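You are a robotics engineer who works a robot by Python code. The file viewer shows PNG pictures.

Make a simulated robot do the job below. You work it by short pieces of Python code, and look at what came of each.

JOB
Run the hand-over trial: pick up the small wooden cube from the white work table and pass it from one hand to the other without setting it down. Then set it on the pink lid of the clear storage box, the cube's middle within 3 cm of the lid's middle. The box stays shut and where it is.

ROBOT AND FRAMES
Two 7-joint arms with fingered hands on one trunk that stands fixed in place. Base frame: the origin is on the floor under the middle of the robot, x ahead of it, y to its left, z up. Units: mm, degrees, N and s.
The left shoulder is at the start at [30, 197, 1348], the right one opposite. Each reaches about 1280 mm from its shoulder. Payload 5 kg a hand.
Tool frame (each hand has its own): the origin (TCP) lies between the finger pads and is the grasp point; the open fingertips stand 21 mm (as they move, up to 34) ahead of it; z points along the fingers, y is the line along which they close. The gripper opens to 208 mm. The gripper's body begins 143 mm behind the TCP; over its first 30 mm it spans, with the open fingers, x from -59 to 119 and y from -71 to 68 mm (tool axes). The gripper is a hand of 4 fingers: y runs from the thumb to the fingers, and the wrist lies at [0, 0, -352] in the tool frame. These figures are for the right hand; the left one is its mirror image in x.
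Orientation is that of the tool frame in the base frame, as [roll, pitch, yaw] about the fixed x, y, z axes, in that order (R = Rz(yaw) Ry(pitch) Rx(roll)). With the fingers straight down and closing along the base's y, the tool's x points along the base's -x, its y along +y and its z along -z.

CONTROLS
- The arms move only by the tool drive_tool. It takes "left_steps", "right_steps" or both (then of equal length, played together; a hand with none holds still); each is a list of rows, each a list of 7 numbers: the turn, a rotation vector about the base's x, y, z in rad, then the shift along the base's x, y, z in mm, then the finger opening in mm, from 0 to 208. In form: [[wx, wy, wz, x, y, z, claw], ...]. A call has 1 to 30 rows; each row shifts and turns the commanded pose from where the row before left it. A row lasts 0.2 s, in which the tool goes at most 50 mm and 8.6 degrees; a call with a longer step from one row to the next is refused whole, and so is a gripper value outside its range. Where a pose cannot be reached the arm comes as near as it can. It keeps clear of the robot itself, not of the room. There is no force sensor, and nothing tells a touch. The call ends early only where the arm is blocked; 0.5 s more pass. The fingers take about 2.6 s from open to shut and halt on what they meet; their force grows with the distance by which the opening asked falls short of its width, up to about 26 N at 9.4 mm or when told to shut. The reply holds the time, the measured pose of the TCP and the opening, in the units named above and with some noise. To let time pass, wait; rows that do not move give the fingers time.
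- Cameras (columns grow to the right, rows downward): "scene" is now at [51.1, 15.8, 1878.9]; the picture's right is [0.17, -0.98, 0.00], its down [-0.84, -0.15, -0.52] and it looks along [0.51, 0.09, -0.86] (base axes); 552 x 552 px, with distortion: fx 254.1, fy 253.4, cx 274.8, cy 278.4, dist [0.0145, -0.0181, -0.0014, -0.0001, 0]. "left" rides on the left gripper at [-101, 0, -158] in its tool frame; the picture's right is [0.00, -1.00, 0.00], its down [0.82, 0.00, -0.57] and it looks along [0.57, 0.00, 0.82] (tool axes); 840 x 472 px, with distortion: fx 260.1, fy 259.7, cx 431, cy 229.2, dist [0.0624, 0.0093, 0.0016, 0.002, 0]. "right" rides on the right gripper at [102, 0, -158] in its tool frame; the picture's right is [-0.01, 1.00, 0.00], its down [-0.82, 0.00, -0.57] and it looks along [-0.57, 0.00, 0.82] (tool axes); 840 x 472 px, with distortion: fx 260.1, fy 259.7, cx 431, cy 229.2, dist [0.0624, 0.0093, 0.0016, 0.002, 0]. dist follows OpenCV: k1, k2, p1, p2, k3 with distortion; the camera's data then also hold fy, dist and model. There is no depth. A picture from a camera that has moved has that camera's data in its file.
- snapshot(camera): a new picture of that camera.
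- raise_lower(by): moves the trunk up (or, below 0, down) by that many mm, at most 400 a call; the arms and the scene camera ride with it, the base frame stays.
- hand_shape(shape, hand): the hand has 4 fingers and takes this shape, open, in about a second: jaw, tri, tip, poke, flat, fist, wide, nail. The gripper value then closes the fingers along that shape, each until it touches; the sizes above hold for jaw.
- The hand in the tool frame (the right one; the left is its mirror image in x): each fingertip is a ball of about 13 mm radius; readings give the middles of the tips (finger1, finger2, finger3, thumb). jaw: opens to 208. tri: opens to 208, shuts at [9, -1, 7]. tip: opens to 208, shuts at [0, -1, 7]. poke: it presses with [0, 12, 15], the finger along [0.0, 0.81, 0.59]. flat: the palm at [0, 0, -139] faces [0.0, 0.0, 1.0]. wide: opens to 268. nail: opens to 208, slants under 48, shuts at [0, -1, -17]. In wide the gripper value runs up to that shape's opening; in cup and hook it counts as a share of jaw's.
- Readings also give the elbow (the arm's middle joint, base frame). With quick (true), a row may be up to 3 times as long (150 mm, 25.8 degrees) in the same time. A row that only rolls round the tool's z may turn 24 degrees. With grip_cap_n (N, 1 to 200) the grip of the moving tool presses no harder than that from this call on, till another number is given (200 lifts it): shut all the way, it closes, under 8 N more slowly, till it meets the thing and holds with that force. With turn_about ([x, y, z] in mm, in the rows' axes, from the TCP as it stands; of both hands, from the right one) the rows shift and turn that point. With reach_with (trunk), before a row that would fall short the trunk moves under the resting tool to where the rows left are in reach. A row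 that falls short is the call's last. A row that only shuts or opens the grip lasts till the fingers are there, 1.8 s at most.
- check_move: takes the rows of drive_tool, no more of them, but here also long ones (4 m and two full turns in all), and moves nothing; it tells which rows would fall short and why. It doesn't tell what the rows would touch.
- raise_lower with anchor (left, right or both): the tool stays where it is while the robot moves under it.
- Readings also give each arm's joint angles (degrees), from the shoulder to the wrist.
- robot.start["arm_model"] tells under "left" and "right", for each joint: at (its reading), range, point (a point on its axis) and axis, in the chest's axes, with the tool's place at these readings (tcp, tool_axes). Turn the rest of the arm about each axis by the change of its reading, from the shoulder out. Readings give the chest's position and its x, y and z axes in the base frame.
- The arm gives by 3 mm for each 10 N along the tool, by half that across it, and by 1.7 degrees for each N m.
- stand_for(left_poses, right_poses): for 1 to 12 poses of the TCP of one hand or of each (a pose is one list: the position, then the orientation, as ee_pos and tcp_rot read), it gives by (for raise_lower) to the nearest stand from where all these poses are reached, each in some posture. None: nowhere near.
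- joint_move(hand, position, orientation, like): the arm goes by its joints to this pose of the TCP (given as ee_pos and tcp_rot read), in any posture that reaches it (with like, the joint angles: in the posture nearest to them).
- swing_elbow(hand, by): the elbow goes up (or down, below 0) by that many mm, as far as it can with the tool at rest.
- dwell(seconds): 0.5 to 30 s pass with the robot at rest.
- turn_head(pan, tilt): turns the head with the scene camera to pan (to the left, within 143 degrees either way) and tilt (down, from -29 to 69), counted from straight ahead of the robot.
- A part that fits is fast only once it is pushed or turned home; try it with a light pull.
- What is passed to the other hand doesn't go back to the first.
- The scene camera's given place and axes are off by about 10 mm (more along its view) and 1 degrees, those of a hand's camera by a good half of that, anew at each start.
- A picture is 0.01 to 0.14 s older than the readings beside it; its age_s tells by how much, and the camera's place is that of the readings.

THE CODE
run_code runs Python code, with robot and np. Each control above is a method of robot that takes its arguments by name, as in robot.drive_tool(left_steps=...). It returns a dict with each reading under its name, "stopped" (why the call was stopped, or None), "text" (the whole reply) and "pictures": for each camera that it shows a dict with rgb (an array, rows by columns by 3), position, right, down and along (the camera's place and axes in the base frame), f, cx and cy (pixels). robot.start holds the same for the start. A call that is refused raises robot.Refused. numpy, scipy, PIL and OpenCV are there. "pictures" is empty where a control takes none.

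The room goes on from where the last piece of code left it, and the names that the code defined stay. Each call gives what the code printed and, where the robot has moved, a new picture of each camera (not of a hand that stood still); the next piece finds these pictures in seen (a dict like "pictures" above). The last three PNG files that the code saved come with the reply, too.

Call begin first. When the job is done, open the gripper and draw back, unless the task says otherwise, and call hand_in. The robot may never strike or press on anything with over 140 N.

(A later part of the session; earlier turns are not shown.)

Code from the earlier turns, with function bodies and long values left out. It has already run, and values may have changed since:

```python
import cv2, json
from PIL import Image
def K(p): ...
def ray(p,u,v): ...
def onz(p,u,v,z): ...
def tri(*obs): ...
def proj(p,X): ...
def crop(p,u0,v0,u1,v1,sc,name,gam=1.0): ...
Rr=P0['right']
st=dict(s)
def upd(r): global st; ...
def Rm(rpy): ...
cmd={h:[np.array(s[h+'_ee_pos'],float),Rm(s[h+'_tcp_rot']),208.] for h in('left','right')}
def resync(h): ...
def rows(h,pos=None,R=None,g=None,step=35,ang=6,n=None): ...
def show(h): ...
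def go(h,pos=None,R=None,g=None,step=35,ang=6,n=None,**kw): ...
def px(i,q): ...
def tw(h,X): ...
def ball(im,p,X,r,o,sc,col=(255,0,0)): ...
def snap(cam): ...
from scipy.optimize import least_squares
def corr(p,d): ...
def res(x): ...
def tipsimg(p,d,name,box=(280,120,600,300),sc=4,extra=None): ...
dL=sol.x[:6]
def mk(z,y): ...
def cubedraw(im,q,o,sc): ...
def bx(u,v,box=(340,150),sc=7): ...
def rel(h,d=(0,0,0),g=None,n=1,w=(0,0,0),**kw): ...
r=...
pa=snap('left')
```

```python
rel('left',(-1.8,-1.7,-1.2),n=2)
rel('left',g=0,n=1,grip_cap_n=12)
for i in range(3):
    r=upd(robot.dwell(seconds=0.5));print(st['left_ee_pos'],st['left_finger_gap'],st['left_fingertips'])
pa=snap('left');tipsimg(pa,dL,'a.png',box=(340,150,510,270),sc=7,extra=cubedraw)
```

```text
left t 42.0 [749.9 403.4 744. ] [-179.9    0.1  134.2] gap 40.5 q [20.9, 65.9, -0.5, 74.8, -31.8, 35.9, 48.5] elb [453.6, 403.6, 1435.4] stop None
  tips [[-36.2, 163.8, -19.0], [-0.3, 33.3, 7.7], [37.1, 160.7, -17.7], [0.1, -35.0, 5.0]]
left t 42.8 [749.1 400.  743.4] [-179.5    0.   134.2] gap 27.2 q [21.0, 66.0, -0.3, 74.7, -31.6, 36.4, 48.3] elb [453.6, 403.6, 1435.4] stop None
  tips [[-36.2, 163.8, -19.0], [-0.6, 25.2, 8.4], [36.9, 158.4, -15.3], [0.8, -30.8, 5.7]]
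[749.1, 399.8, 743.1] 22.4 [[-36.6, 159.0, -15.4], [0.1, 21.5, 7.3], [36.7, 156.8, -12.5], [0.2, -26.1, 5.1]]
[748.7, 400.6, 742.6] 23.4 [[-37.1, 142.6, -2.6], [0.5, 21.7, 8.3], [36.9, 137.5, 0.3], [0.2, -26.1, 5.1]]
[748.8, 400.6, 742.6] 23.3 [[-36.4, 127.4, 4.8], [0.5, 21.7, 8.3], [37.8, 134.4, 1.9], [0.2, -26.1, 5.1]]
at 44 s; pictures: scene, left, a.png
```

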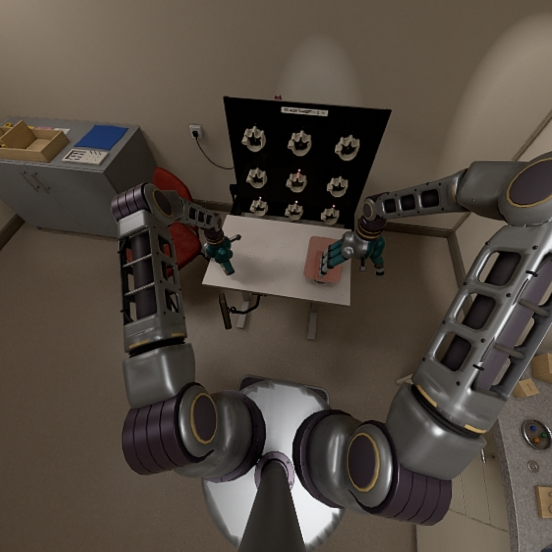

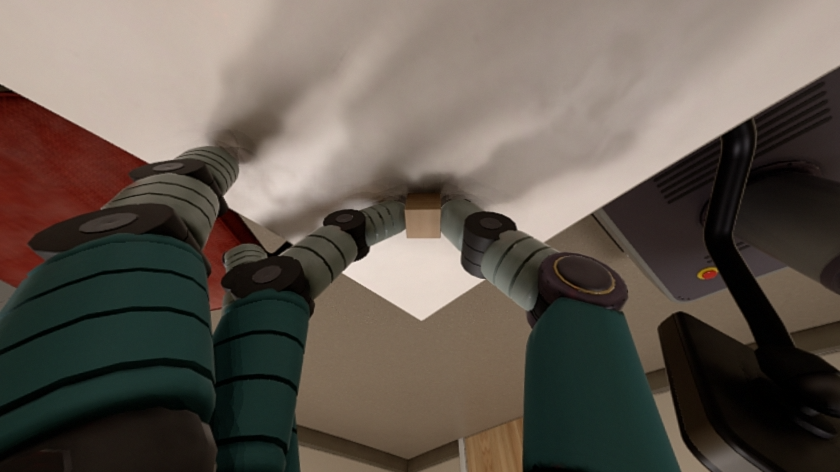

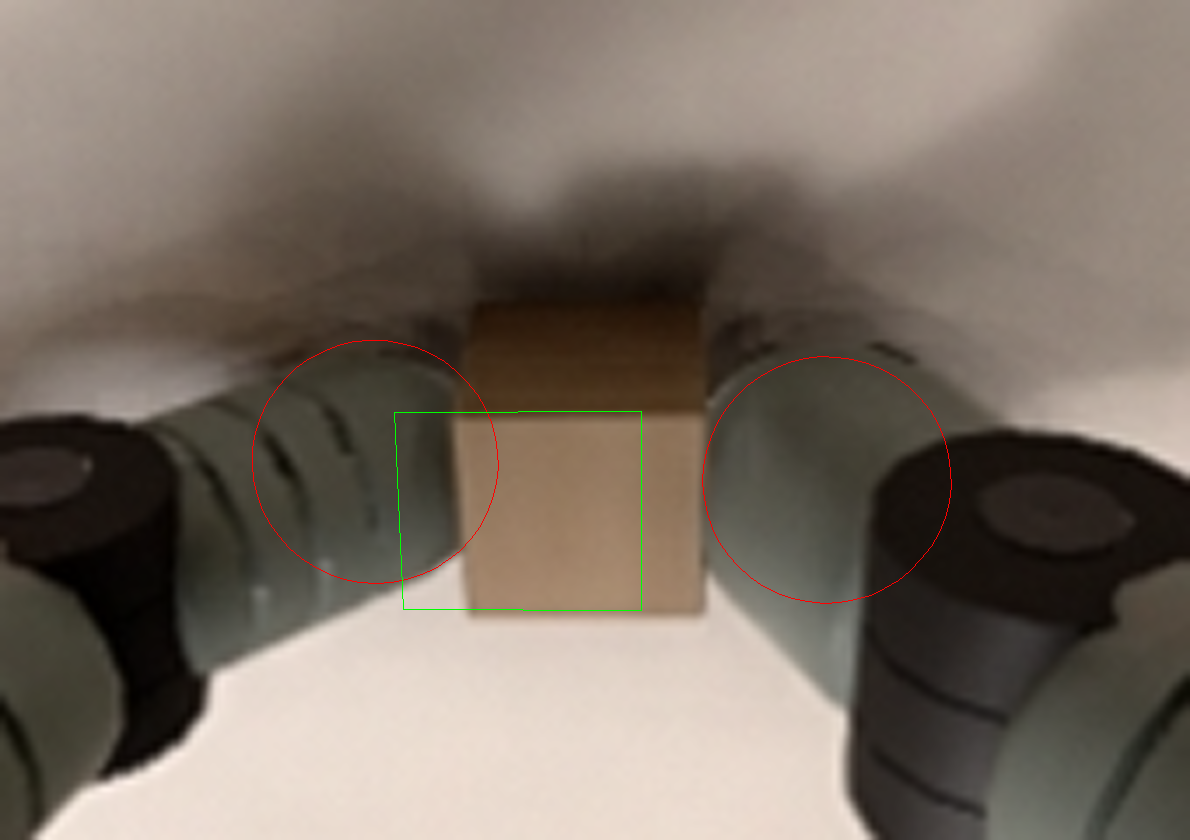

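```python
rel('left',(0,0,30),n=5)
rel('left',(0,0,70),n=5)
for i in range(4):
    r=upd(robot.dwell(seconds=0.7));print(st['left_ee_pos'],st['left_finger_gap'],st['left_fingertips'])
pa=snap('left');tipsimg(pa,dL,'a.png',box=(340,150,510,270),sc=7)
```

```text
left t 45.9 [751.1 402.1 770.9] [-180.     0.   134.2] gap 22.6 q [20.0, 63.2, -0.6, 76.8, -31.3, 36.7, 48.7] elb [449.7, 402.3, 1452.9] stop None
  tips [[-37.5, 123.6, 6.3], [0.5, 21.7, 8.3], [36.6, 135.4, 1.7], [0.0, -26.3, 5.1]]
left t 47.4 [750.2 403.  840. ] [179.9   0.1 134.2] gap 22.6 q [18.6, 56.6, -0.3, 80.7, -30.0, 39.6, 48.1] elb [429.0, 403.3, 1510.5] stop None
  tips [[-37.5, 123.6, 6.3], [0.5, 21.7, 8.3], [36.6, 135.4, 1.7], [0.0, -26.3, 5.1]]
[750.1, 403.2, 839.9] 22.6 [[-37.5, 123.6, 6.3], [0.5, 21.7, 8.3], [36.6, 135.4, 1.7], [0.0, -26.3, 5.1]]
[750.1, 403.2, 839.9] 22.6 [[-37.5, 123.6, 6.3], [0.5, 21.7, 8.3], [36.6, 135.4, 1.7], [0.0, -26.3, 5.1]]
[750.1, 403.2, 839.9] 22.6 [[-37.5, 123.6, 6.3], [0.5, 21.7, 8.3], [36.6, 135.4, 1.7], [0.0, -26.3, 5.1]]
[750.1, 403.2, 839.9] 22.6 [[-37.5, 123.6, 6.3], [0.5, 21.7, 8.3], [36.6, 135.4, 1.7], [0.0, -26.3, 5.1]]
at 50 s; pictures: scene, left, a.png
```

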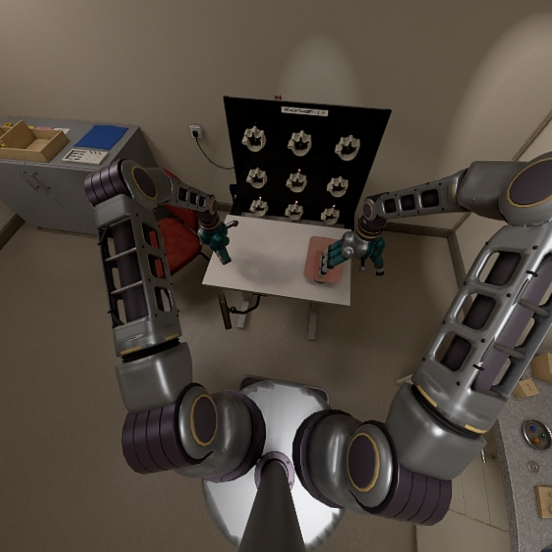

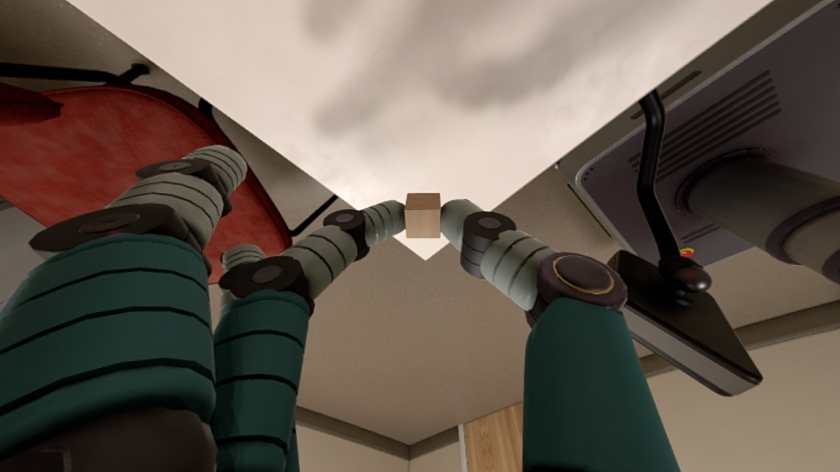

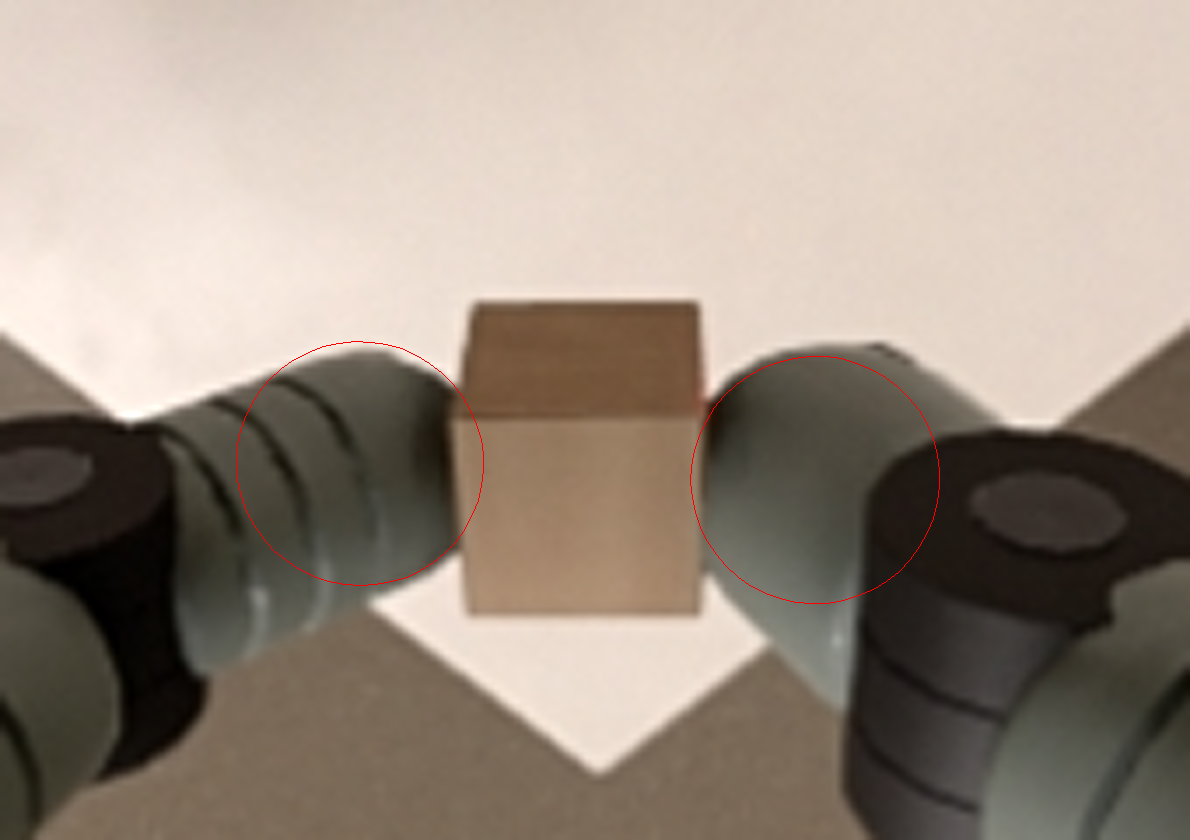

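```python
r=upd(robot.hand_shape(shape='tip',hand='right'))
U=[]
for pos,yaw in [([760,-140,1000],180),([850,-100,980],180),([800,-100,980],230),([800,-100,980],280)]:
    go('right',pos,Rm([180,0,yaw]),g=70,ang=8);robot.dwell(seconds=0.7);U.append(snap('right'));print(U[-1]['tips'].tolist())
for i in range(3): Image.fromarray(U[i]['rgb']).save('u%d.png'%i)
print(st['left_finger_gap'])
```

```text
right t 53.1 [ 757.3 -142.7 1001.6] [-179.9   -0.1  179.9] gap 99.9 q [0.8, 48.9, 7.9, 87.6, -34.5, 50.8, -61.8] elb [417.6, -293.4, 1610.2] stop None
[[36.9, 163.7, -19.5], [0.2, 54.5, 7.6], [-36.5, 163.9, -20.0], [0.3, -73.3, 6.3]]
right t 55.4 [850.8 -98.9 981. ] [-179.8   -0.2 -180. ] gap 71.3 q [-1.6, 61.8, 9.0, 65.3, -32.8, 60.0, -65.5] elb [471.7, -243.4, 1527.9] stop None
[[36.8, 165.2, -19.0], [1.1, 47.3, 8.5], [-36.4, 165.3, -20.0], [0.9, -50.4, 4.6]]
right t 58.6 [ 800.6 -100.   979.5] [ 179.9    0.2 -129.8] gap 71.4 q [4.1, 57.0, 17.6, 78.1, -42.6, 56.5, -106.8] elb [453.7, -290.0, 1552.1] stop None
[[36.8, 165.2, -19.0], [1.1, 47.3, 8.5], [-36.4, 165.3, -20.0], [0.9, -50.4, 4.6]]
right t 61.1 [ 800.  -100.5  979.8] [179.7   0.2 -80. ] gap 71.4 q [9.0, 58.9, 26.2, 77.6, -50.1, 60.8, -153.0] elb [457.0, -316.1, 1529.1] stop None
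[[36.8, 165.2, -19.0], [1.1, 47.3, 8.5], [-36.4, 165.3, -20.0], [0.9, -50.4, 4.6]]
22.6
at 62 s; pictures: scene, right, u0.png, u1.png, u2.png
```

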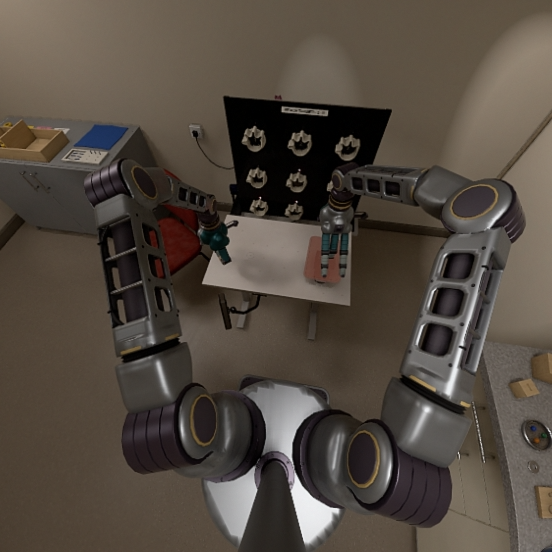

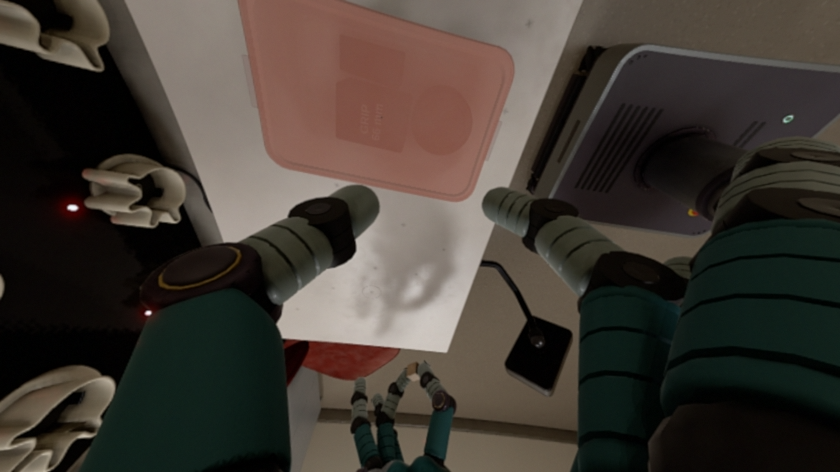

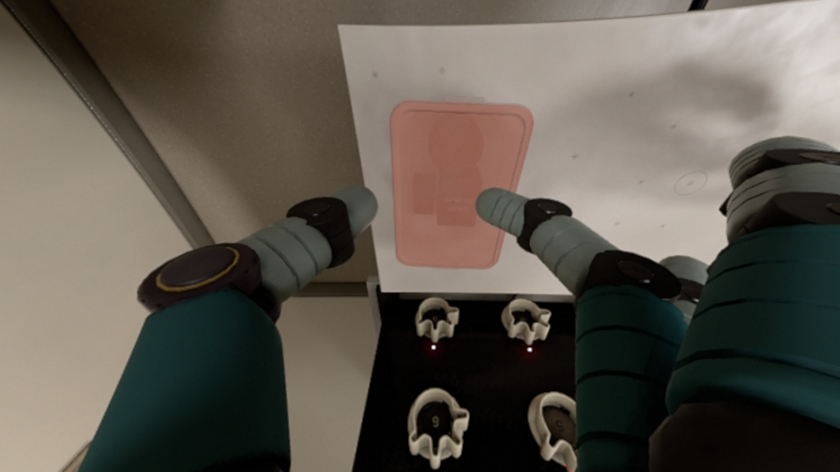

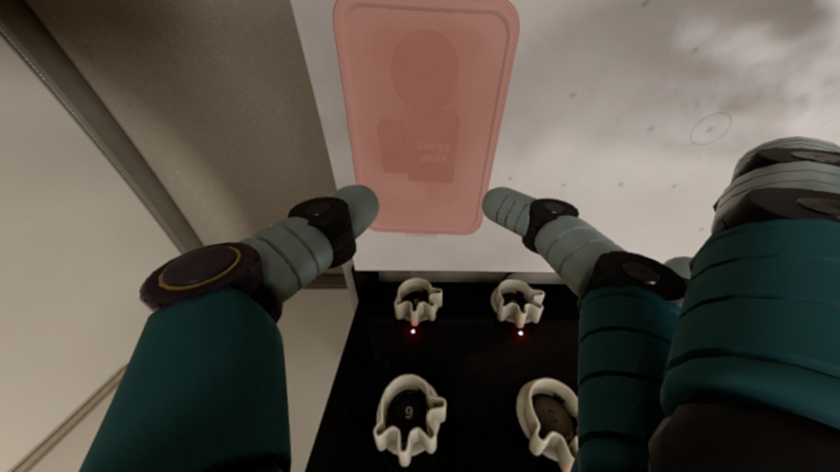

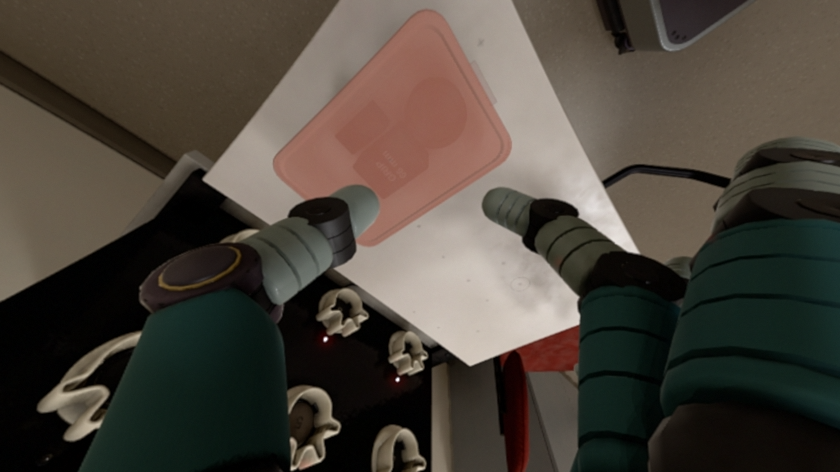

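```python
viewsR=[Rr]+U
F={'A':{0:(388,94),1:(338,24.5)},'B':{0:(407,320),1:(382,291.5),2:(356,270),3:(203,179)},
'm1':{0:(481.5,130),1:(442,70.5),3:(481,42.5),4:(529,23)},'m2':{0:(417.5,134),1:(375,74.5)},
'circ':{1:(691,182),2:(711,129.5),3:(520,284)},'nl':{4:(447,352)},'m3':{1:(575,156),2:(572.5,95)},'m5':{1:(674,126),2:(695,49)},
'l1':{0:(458,375.5),1:(433,347),2:(413,331),4:(72.5,208)},'l2':{0:(553,378.5),1:(529.5,349.5),2:(521,333),3:(325,339),4:(148,313)}}
known={'circ':(870.6,290.3),'nl':(650.4,505.1),'m5':(777.5,216.6)}
names=list(F)
XR0=np.array([onz(viewsR[list(F[n])[0]],*list(F[n].values())[0],720) if n[0]!='l' else tri(*[(viewsR[i],*uv) for i,uv in F[n].items()])[0] for n in names])
def resR(x):
    d=x[:6];XX=x[6:36].reshape(10,3);e=x[36:].reshape(-1,6);out=[]
    cs=[corr(corr(v,d),e[i]) for i,v in enumerate(viewsR)]
    for k,n in enumerate(names):
        for i,uv in F[n].items(): out+=list((proj(cs[i],XX[k])[0]-uv)/0.7)
        if n in known: out+=list((XX[k,:2]-known[n])/1.5)
        if n[0]!='l': out.append((XX[k,2]-719.5)/1.5)
    out+=list(d[:3]/5)+list(d[3:]/0.6)+list((e[:,:3]/0.6).ravel())+list((e[:,3:]/0.1).ravel())
    return np.array(out)
sr=least_squares(resR,np.r_[np.zeros(6),XR0.ravel(),np.zeros(30)])
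dR=sr.x[:6];print(np.round(dR,2).tolist(),sr.cost,np.sqrt(np.diag(np.linalg.inv(sr.jac.T@sr.jac)))[:6].round(2).tolist());print(dict(zip(names,sr.x[6:36].reshape(10,3))))
tipsimg(U[1],dR,'a.png')
# lid outline
def lidpts(p):
    im=cv2.GaussianBlur(p['rgb'],(0,0),0.8).astype(float)
    m=((im[...,0]/(im[...,1]+1)>1.36)&(im[...,0]>85)&(im[...,1]>55)).astype(np.uint8)
    n,lab,stt,_=cv2.connectedComponentsWithStats(m);k=1+np.argmax(stt[1:,4])
    cn=max(cv2.findContours((lab==k).astype(np.uint8),cv2.RETR_EXTERNAL,cv2.CHAIN_APPROX_NONE)[0],key=len)[:,0]
    return cn[cn[:,1]>2][::4].astype(float)
LP=[lidpts(v) for v in viewsR]
RY=[[ray(corr(v,dR),*uv) for uv in lp] for v,lp in zip(viewsR,LP)]
O=np.array([r[0] for a in RY for r in a]);D=np.array([r[1] for a in RY for r in a])
def sd(x):
    P=O+D*((x[2]-O[:,2])/D[:,2])[:,None];P=P[:,:2]-x[:2];cs,sn=np.cos(x[3]),np.sin(x[3])
    a=np.abs(np.stack([P[:,0]*cs+P[:,1]*sn,-P[:,0]*sn+P[:,1]*cs],1))-(x[4:6]-x[6])
    return np.linalg.norm(np.maximum(a,0),axis=1)+np.minimum(a.max(1),0)-x[6]
sl=least_squares(sd,[840,-120,820,0,130,90,20],loss='cauchy',f_scale=1.5);print(sl.x,np.degrees(sl.x[3]),np.median(np.abs(sd(sl.x))))
```

```text
[-25.69, -54.81, 26.85, -10.59, 1.85, -4.67] 6440.898565355855 [1.18, 1.22, 1.75, 0.12, 0.15, 0.16]
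{'A': array([ 693.8, -280.8,  717.1]), 'B': array([1227.3, -239.5,  733. ]), 'm1': array([ 735.1, -165.6,  704.7]), 'm2': array([ 740.1, -240.4,  719.5]), 'circ': array([868.8, 284.8, 715.9]), 'nl': array([649.3, 517. , 747.8]), 'm3': array([829.4,  70.7, 719.4]), 'm5': array([782.9, 197.6, 703.8]), 'l1': array([ 961.5, -128.2,  986.3]), 'l2': array([1017.4,    2.2,  960.8])}
[ 839.3 -130.4  849.7    0.1  123.3   68.6   20.3] 2.967740020433796 8.078216501515957
at 62 s; pictures: a.png
```

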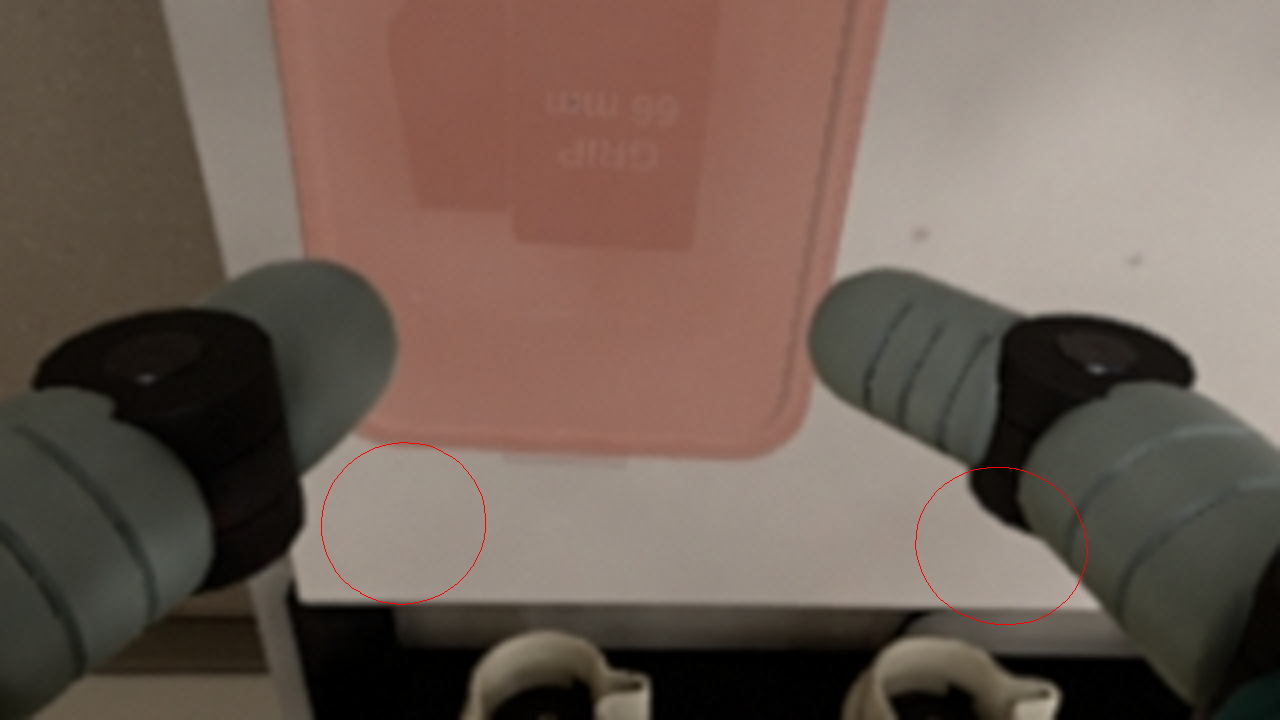

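```python
for n in names:
    if n[0]!='l': print(n,{i:onz(viewsR[i],*uv,719.5)[:2] for i,uv in F[n].items()})
    else:
        x,e=tri(*[(viewsR[i],*uv) for i,uv in F[n].items() if i<3]);print(n,x,e,[proj(viewsR[i],x) for i in(3,4)])
```

```text
A {0: array([ 638.9, -261.8]), 1: array([ 636.5, -261.5])}
B {0: array([1151.5, -264.3]), 1: array([1144.6, -262.6]), 2: array([1146. , -264.7]), 3: array([1144.5, -274.1])}
m1 {0: array([ 687.6, -124.9]), 1: array([ 684.6, -125.7]), 3: array([ 685.8, -134.7]), 4: array([ 699.7, -236.3])}
m2 {0: array([ 692.6, -222.2]), 1: array([ 689.3, -221.5])}
circ {1: array([861.2, 304.5]), 2: array([864., 305.]), 3: array([865.3, 293.4])}
nl {4: array([651.3, 499.7])}
m3 {1: array([809.9, 100.4]), 2: array([809.8,  99.1])}
m5 {1: array([767.6, 229.5]), 2: array([767.2, 227.6])}
l1 [1228.6 -138.9  812.7] [1.4, 1.4, 0.4] [array([[224.6, 287. ]]), array([[-104.3,  -15. ]])]
l2 [1230.5   81.5  814.2] [0.8, 1.1, 0.4] [array([[329.7, 342.3]]), array([[ 88.4, 220.9]])]
at 62 s; pictures: none, as the robot has not moved
```

```python
F['m2'][4]=F['m1'].pop(4);F['l2'][4]=F['l1'].pop(4)
XR0=np.array([onz(viewsR[list(F[n])[0]],*list(F[n].values())[0],720) if n[0]!='l' else tri(*[(viewsR[i],*uv) for i,uv in F[n].items()])[0] for n in names])
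sr=least_squares(resR,np.r_[np.zeros(6),XR0.ravel(),np.zeros(30)])
dR=sr.x[:6];print(np.round(dR,2).tolist(),sr.cost,np.sqrt(np.diag(np.linalg.inv(sr.jac.T@sr.jac)))[:6].round(2).tolist());print(dict(zip(names,sr.x[6:36].reshape(10,3))))
tipsimg(U[1],dR,'a.png')
RY=[[ray(corr(v,dR),*uv) for uv in lp] for v,lp in zip(viewsR,LP)]
O=np.array([r[0] for a in RY for r in a]);D=np.array([r[1] for a in RY for r in a])
sl=least_squares(sd,[840,-120,820,0,130,90,20],loss='cauchy',f_scale=1.5);print(sl.x,np.degrees(sl.x[3]),np.median(np.abs(sd(sl.x))))
```

```text
[1.11, 4.79, 11.1, -0.16, -0.4, -0.41] 9.035214512412553 [1.64, 1.49, 1.75, 0.17, 0.18, 0.17]
{'A': array([ 649.3, -263.6,  719.4]), 'B': array([1153.4, -265.5,  719.7]), 'm1': array([ 696.5, -129. ,  719.7]), 'm2': array([ 701.9, -224.2,  719.2]), 'circ': array([870.4, 291.3, 719.9]), 'nl': array([650.9, 505. , 719.1]), 'm3': array([819.3,  92.2, 719.6]), 'm5': array([777.2, 217.1, 719.9]), 'l1': array([1242.7, -140.5,  806.1]), 'l2': array([1247.6,   82.2,  803.8])}
[ 862.8 -110.9  795.4   -0.1  135.    89.8   23.7] -2.9175334986453154 1.541291059992698
at 62 s; pictures: a.png
```

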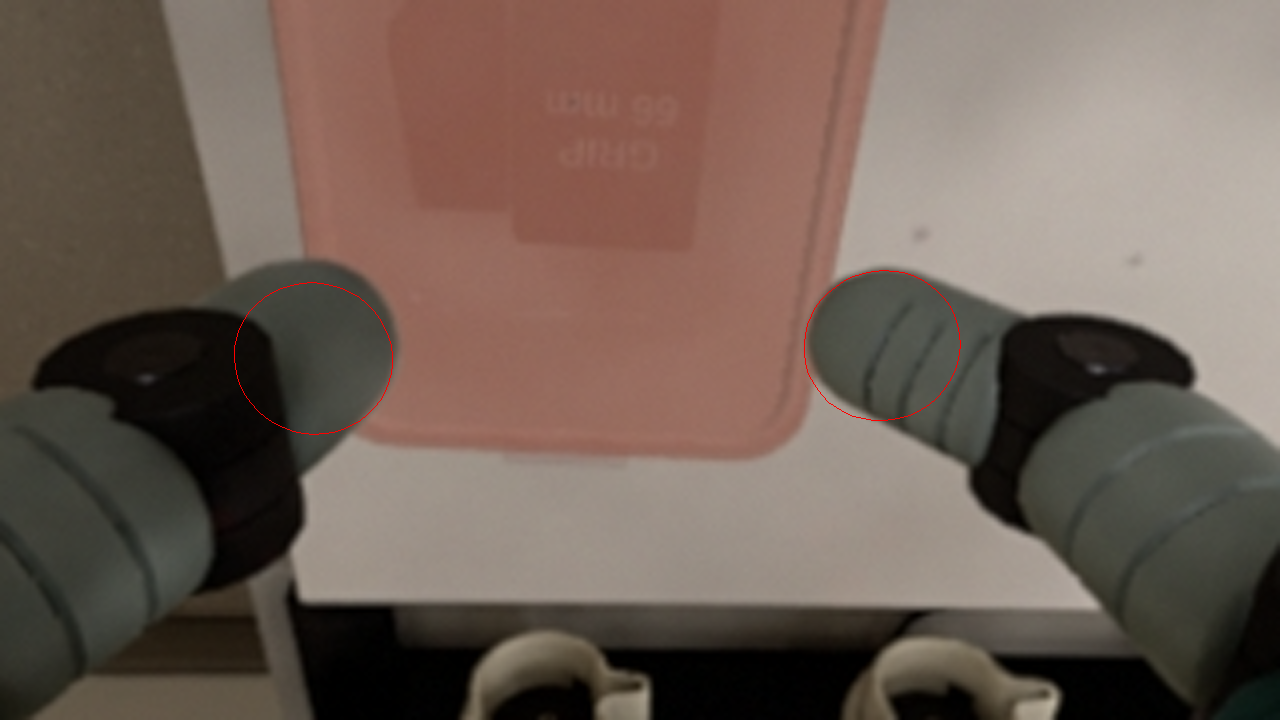

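```python
RR=mk([0,1,0],[1,0,0]);RL=mk([0,-1,0],[0,0,-1])
H=np.array([740,110,1020.])
go('right',[760,-130,1020],Rm([180,0,170]),ang=8)
print(robot.check_move(right_steps=rows('right',H+[0,-250,0],RR))['text'])
go('right',H+[0,-250,0],RR,ang=6)
go('left',[745,380,1020],None,step=25)
print(robot.check_move(left_steps=rows('left',H+[0,100,0],RL))['text'])
```

```text
right t 65.2 [ 759.1 -128.1 1020. ] [-179.8   -0.1  169.8] gap 71.4 q [-2.3, 48.2, 5.5, 87.0, -31.5, 51.5, -52.4] elb [414.7, -274.3, 1625.9] stop None
every row is in reach
right fingertips at the last pose, as now bent (base frame): [[904.0, -161.0, 1057.0], [787.0, -133.0, 1020.0], [904.0, -161.0, 983.0], [688.0, -135.0, 1020.0]]
right t 70.4 [ 738.  -139.1 1020.1] [  24.   -89.8 -114. ] gap 71.4 q [42.7, 76.9, 27.2, 63.6, 32.2, 82.9, -43.1] elb [390.3, -510.7, 1306.8] stop None
left t 73.1 [ 747.1  380.6 1019.6] [-180.     0.   134.2] gap 22.6 q [14.1, 42.1, 1.8, 85.6, -27.2, 50.7, 48.5] elb [368.4, 389.3, 1625.5] stop None
every row is in reach
left fingertips at the last pose, as now bent (base frame): [[776.0, 205.0, 897.0], [739.0, 203.0, 999.0], [702.0, 209.0, 884.0], [738.0, 206.0, 1046.0]]
at 73 s; pictures: scene, right, left
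```

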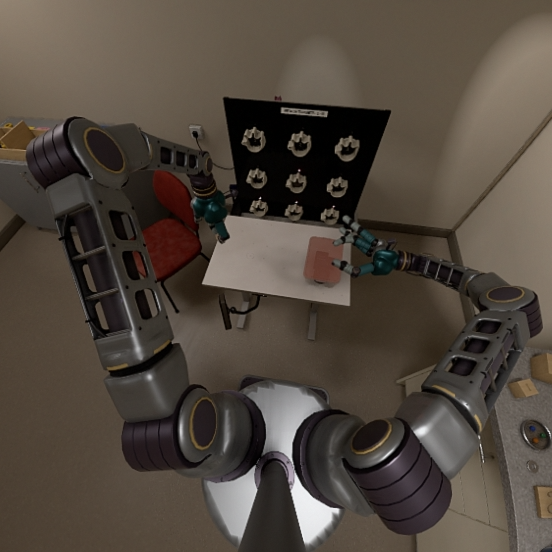

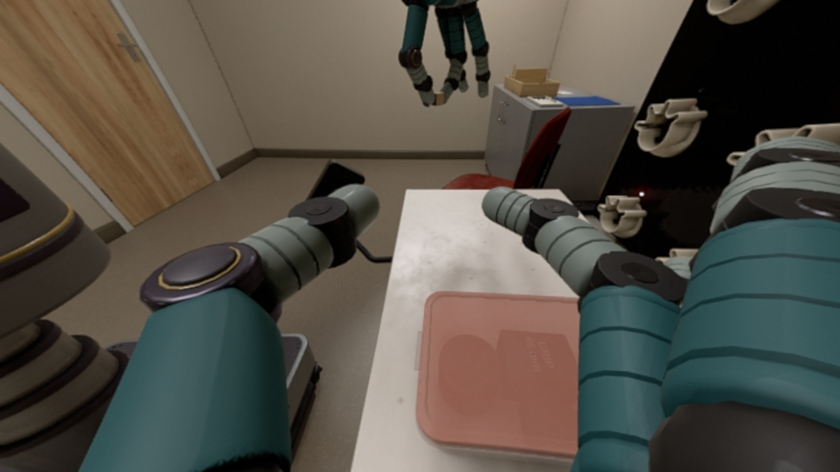

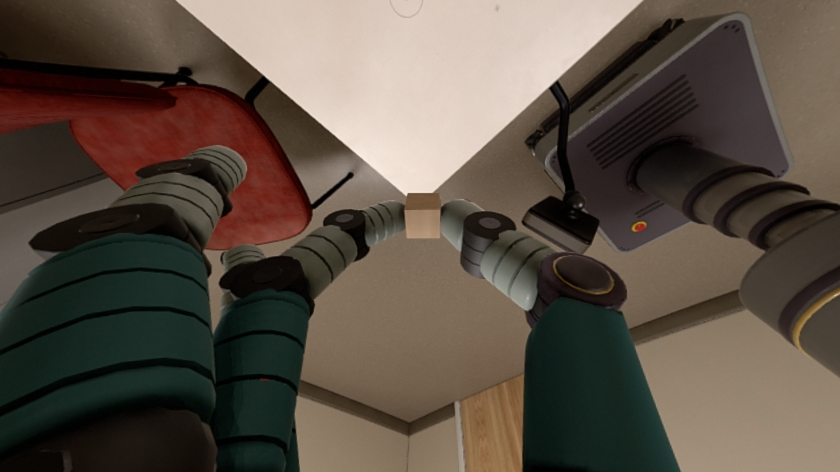

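```python
go('left',H+[0,50,0],RL,step=20,ang=4)
robot.dwell(seconds=0.5)
pa=snap('left');tipsimg(pa,dL,'a.png',box=(340,150,510,270),sc=7);print(pa['tips'])
pb=snap('right');print(pb['tR'].as_matrix().round(3).tolist())
```

```text
left t 78.5 [ 737.4  160.7 1020.4] [ -90.     0.2 -179.8] gap 22.3 q [44.1, 77.6, 28.4, 61.5, 30.3, 84.6, 48.1] elb [388.3, 518.1, 1304.7] stop None
[[-37.5 123.6   6.3]
 [  0.5  21.7   8.3]
 [ 36.6 135.4   1.7]
 [  0.  -26.3   5.1]]
[[0.0, 1.0, 0.002], [0.0, -0.002, 1.0], [1.0, -0.0, -0.0]]
at 79 s; pictures: scene, right, left, a.png
```

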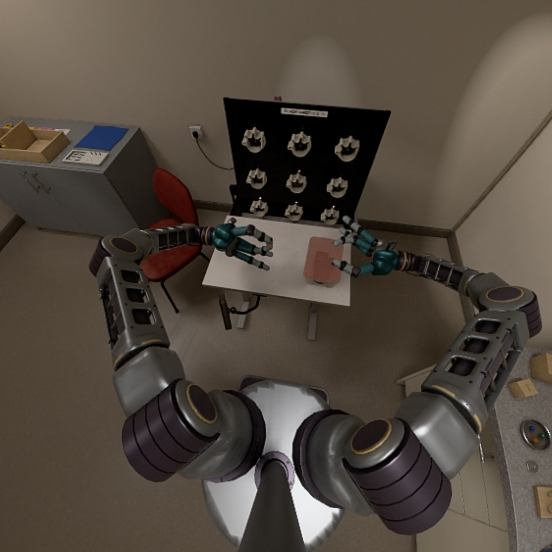

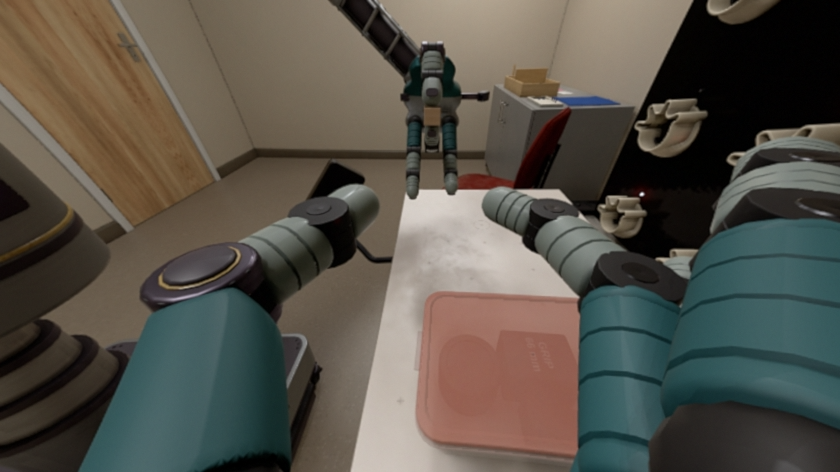

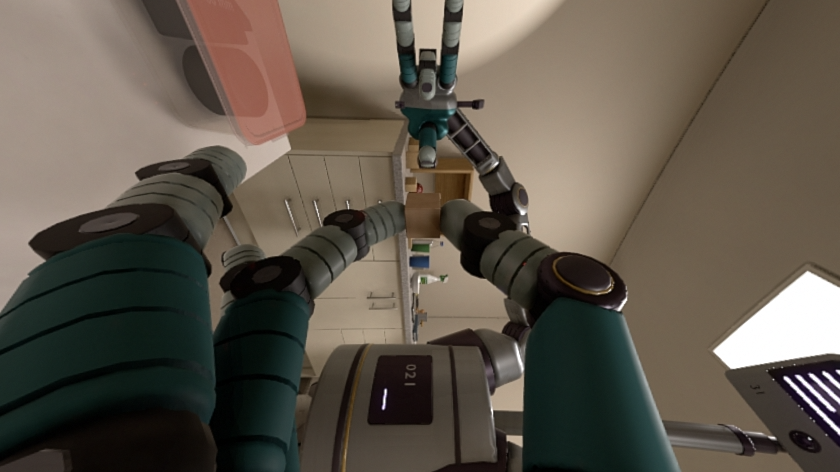

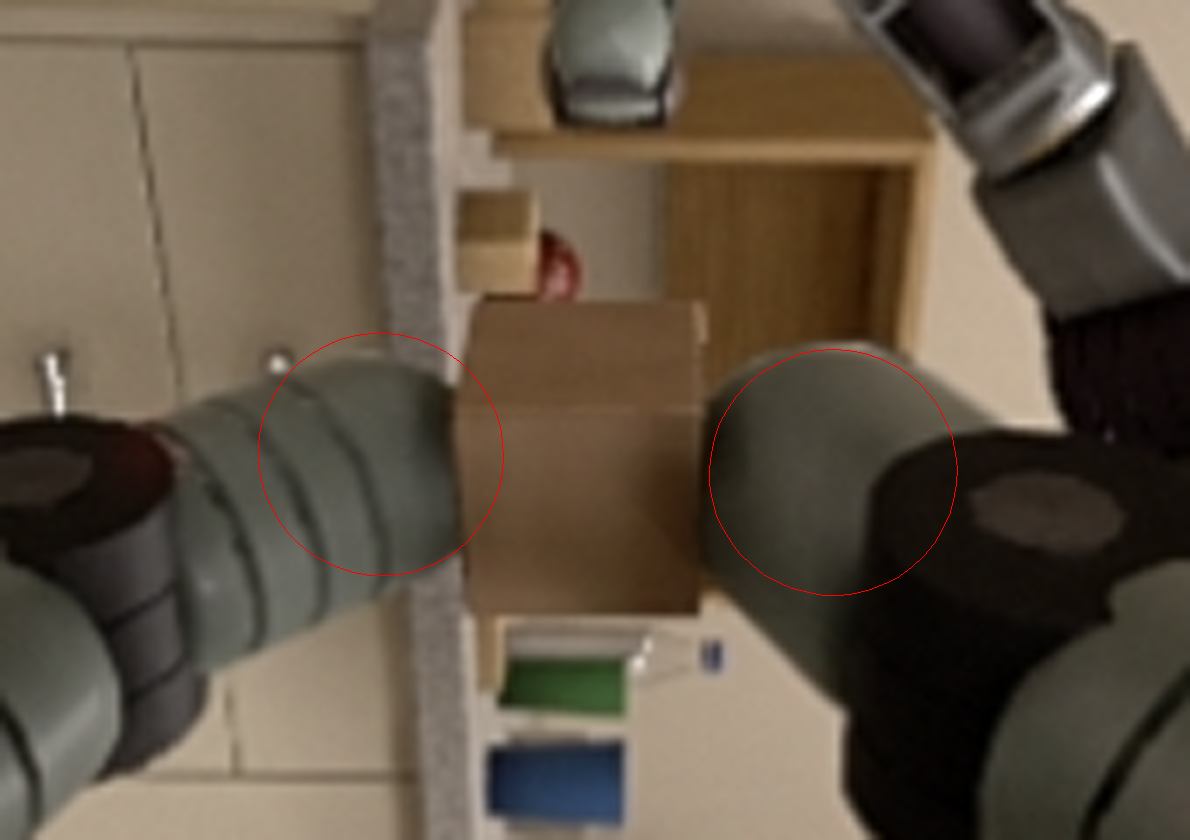

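```python
go('right',[737.4,70,1022],RR,g=70,step=25)
robot.dwell(seconds=0.7)
pa=snap('left');pb=snap('right');show('left');show('right');print(pb['tips'].tolist())
cubeL=np.array([0,-1.5,12.])
def boxdraw(cen,R):
    def f(im,q,o,sc):
        P=np.array([[a,b,c] for a in(-1,1) for b in(-1,1) for c in(-1,1)])*12.5
        uv=((proj(q,cen+R.apply(P))-o+0.5)*sc).astype(int)
        for i in range(8):
            for j in range(i):
                if bin(i^j).count('1')==1: cv2.line(im,tuple(map(int,uv[i])),tuple(map(int,uv[j])),(0,255,0),1)
    return f
cw=pa['tp']+pa['tR'].apply(cubeL);print(cw)
tipsimg(pb,dR,'b.png',box=(345,110,515,240),sc=7,extra=boxdraw(cw,pa['tR']))
tipsimg(pa,dL,'a.png',box=(340,110,510,250),sc=7,extra=boxdraw(cw,pa['tR']))
```

```text
right t 82.1 [ 738.2   70.5 1022.1] [  88.1  -89.9 -178.2] gap 71.4 q [34.7, 79.5, 31.6, 76.4, 36.8, 63.0, -47.7] elb [434.2, -454.2, 1313.1] stop None
left t 82.1 [ 737.   161.3 1020.2] [ -90.1    0.2 -179.9] gap 22.3 q [44.1, 77.5, 28.4, 61.5, 30.3, 84.6, 48.1] elb [387.8, 516.4, 1307.3] stop None
right t 82.1 [ 738.2   70.5 1022.1] [  88.1  -89.9 -178.2] gap 71.4 q [34.7, 79.5, 31.6, 76.4, 36.8, 63.0, -47.7] elb [434.2, -454.2, 1313.1] stop None
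[[36.8, 165.2, -19.0], [1.1, 47.3, 8.5], [-36.4, 165.3, -20.0], [0.9, -50.4, 4.6]]
[ 737.   149.3 1021.7]
at 83 s; pictures: scene, right, b.png, a.png
```

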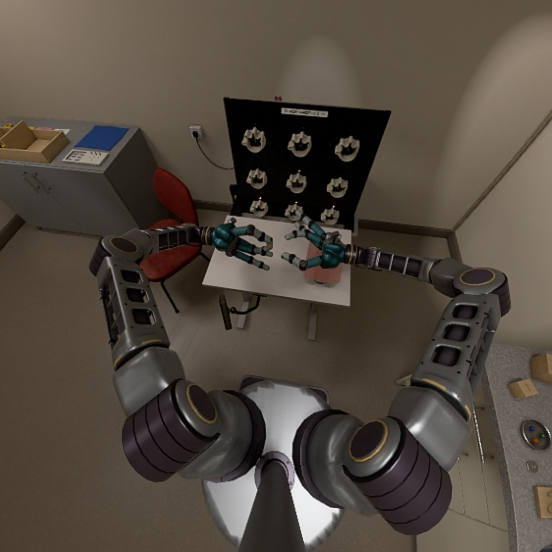

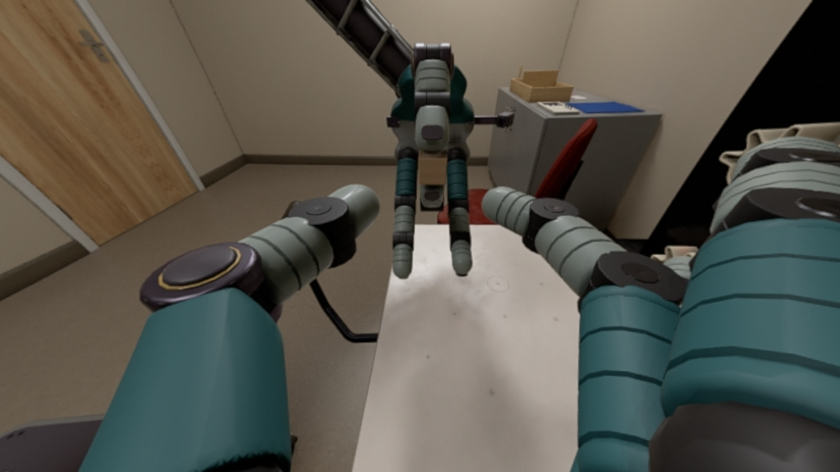

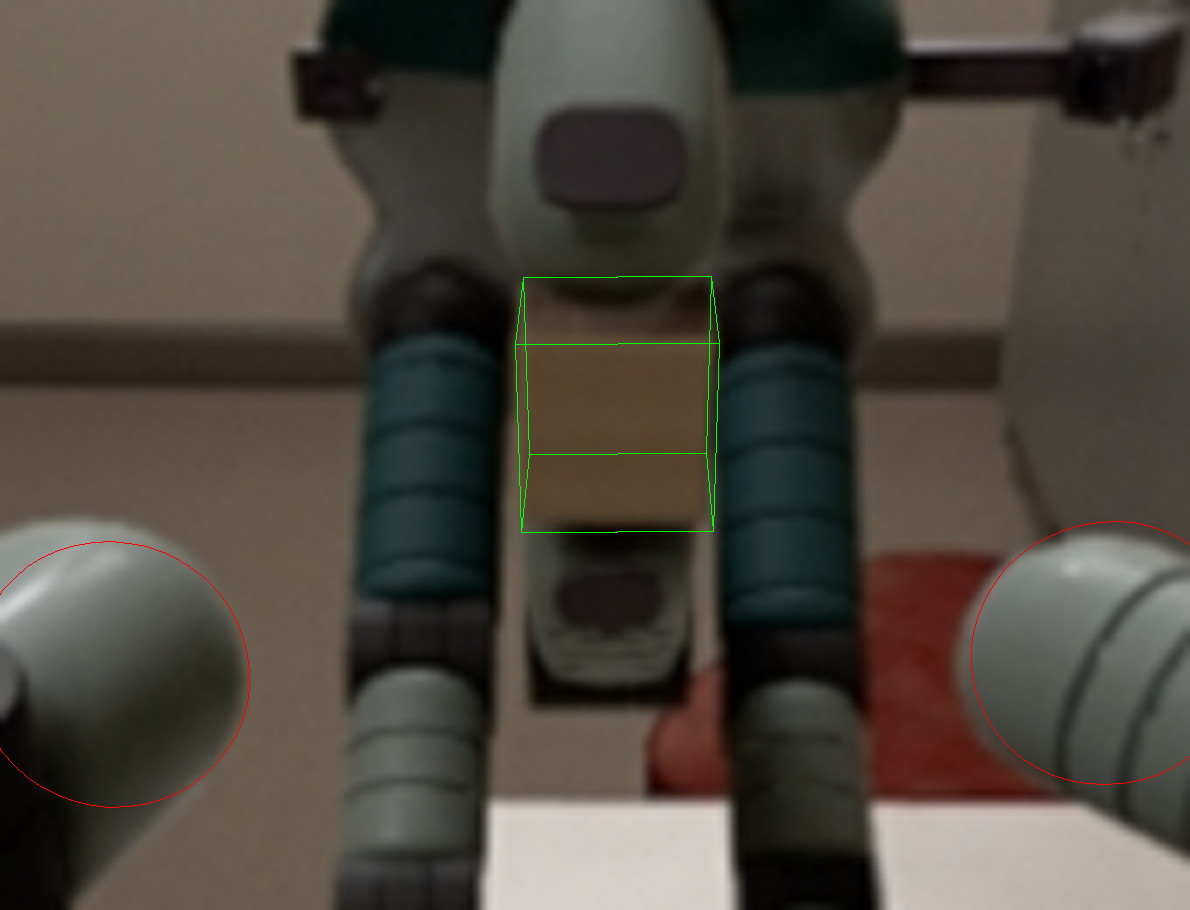

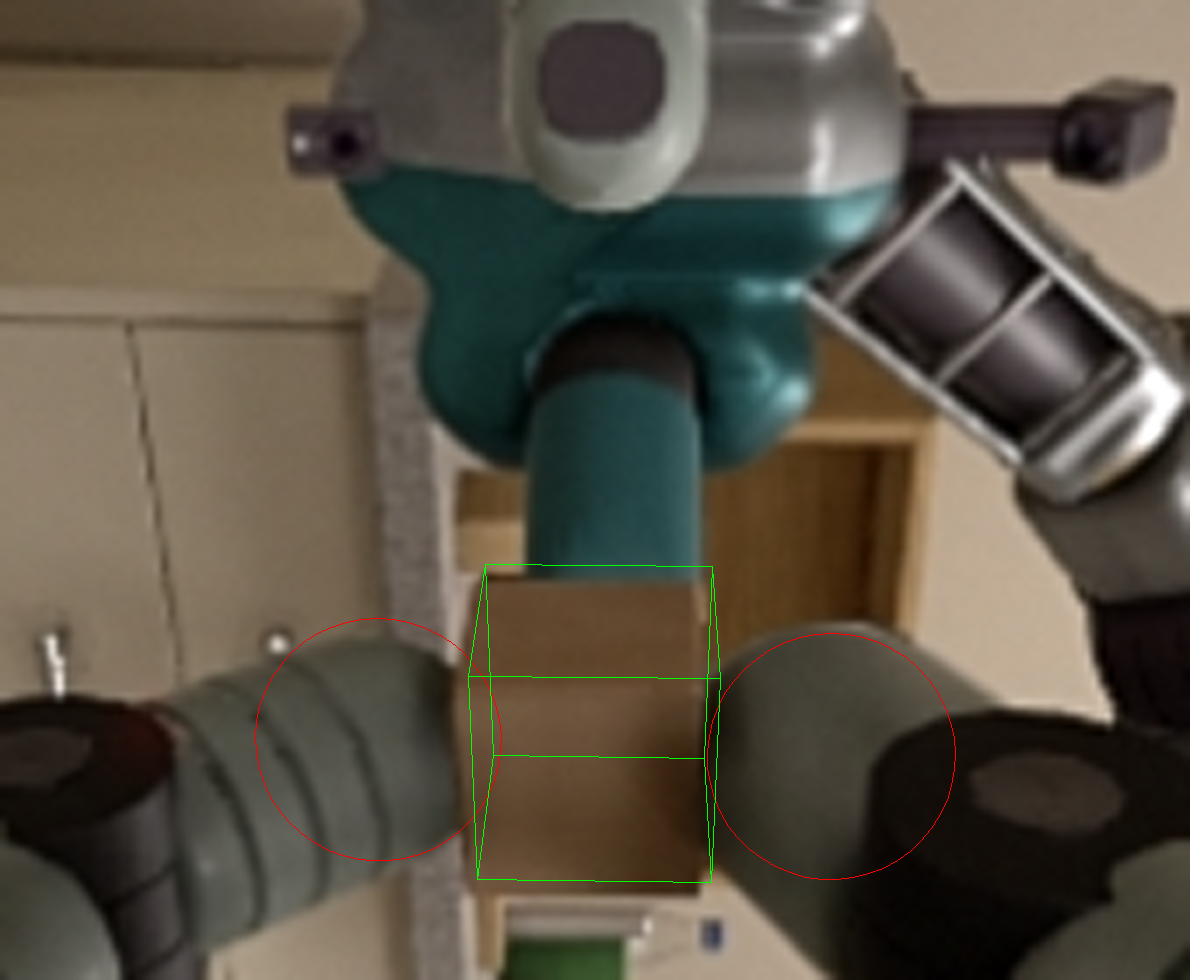

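```python
def both(tag=''):
    global pa,pb,cw
    pa=snap('left');pb=snap('right');show('left');show('right');print(pa['tips'].tolist(),pb['tips'].tolist())
    cw=pa['tp']+pa['tR'].apply(cubeL);print('cube',cw,'in right',pb['tR'].inv().apply(cw-pb['tp']))
    tipsimg(pb,dR,'b.png',box=(345,140,515,270),sc=7,extra=boxdraw(cw,pa['tR']))
    tipsimg(pa,dL,'a.png',box=(340,130,510,270),sc=7,extra=boxdraw(cw,pa['tR']))
go('right',[738,115,1020.5],None,step=10)
go('right',[738,137,1020.5],None,step=5)
robot.dwell(seconds=0.7)
both()
```

```text
right t 84.4 [ 737.7  114.  1019. ] [  52.8  -90.  -142.9] gap 71.4 q [32.5, 81.2, 32.6, 76.8, 37.7, 59.7, -48.3] elb [444.4, -432.0, 1304.4] stop None
right t 85.9 [ 738.6  138.8 1023.9] [  73.4  -90.  -163.6] gap 71.4 q [31.2, 81.8, 33.3, 77.1, 38.3, 57.9, -48.5] elb [450.7, -421.8, 1300.8] stop None
left t 85.9 [ 737.   161.6 1020.1] [ -90.1    0.2 -179.8] gap 22.3 q [44.1, 77.5, 28.4, 61.5, 30.3, 84.6, 48.1] elb [386.3, 515.4, 1303.4] stop None
right t 85.9 [ 738.6  138.8 1023.9] [  73.4  -90.  -163.6] gap 71.4 q [31.2, 81.8, 33.3, 77.1, 38.3, 57.9, -48.5] elb [450.7, -421.8, 1300.8] stop None
[[-37.5, 123.6, 6.3], [0.5, 21.7, 8.3], [36.7, 134.8, 2.2], [0.0, -26.3, 5.1]] [[36.8, 165.2, -19.0], [1.1, 47.3, 8.5], [-36.4, 165.3, -20.0], [0.9, -50.4, 4.6]]
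cube [ 737.   149.6 1021.6] in right [-2.3 -1.6 10.8]
at 87 s; pictures: scene, right, b.png, a.png
```

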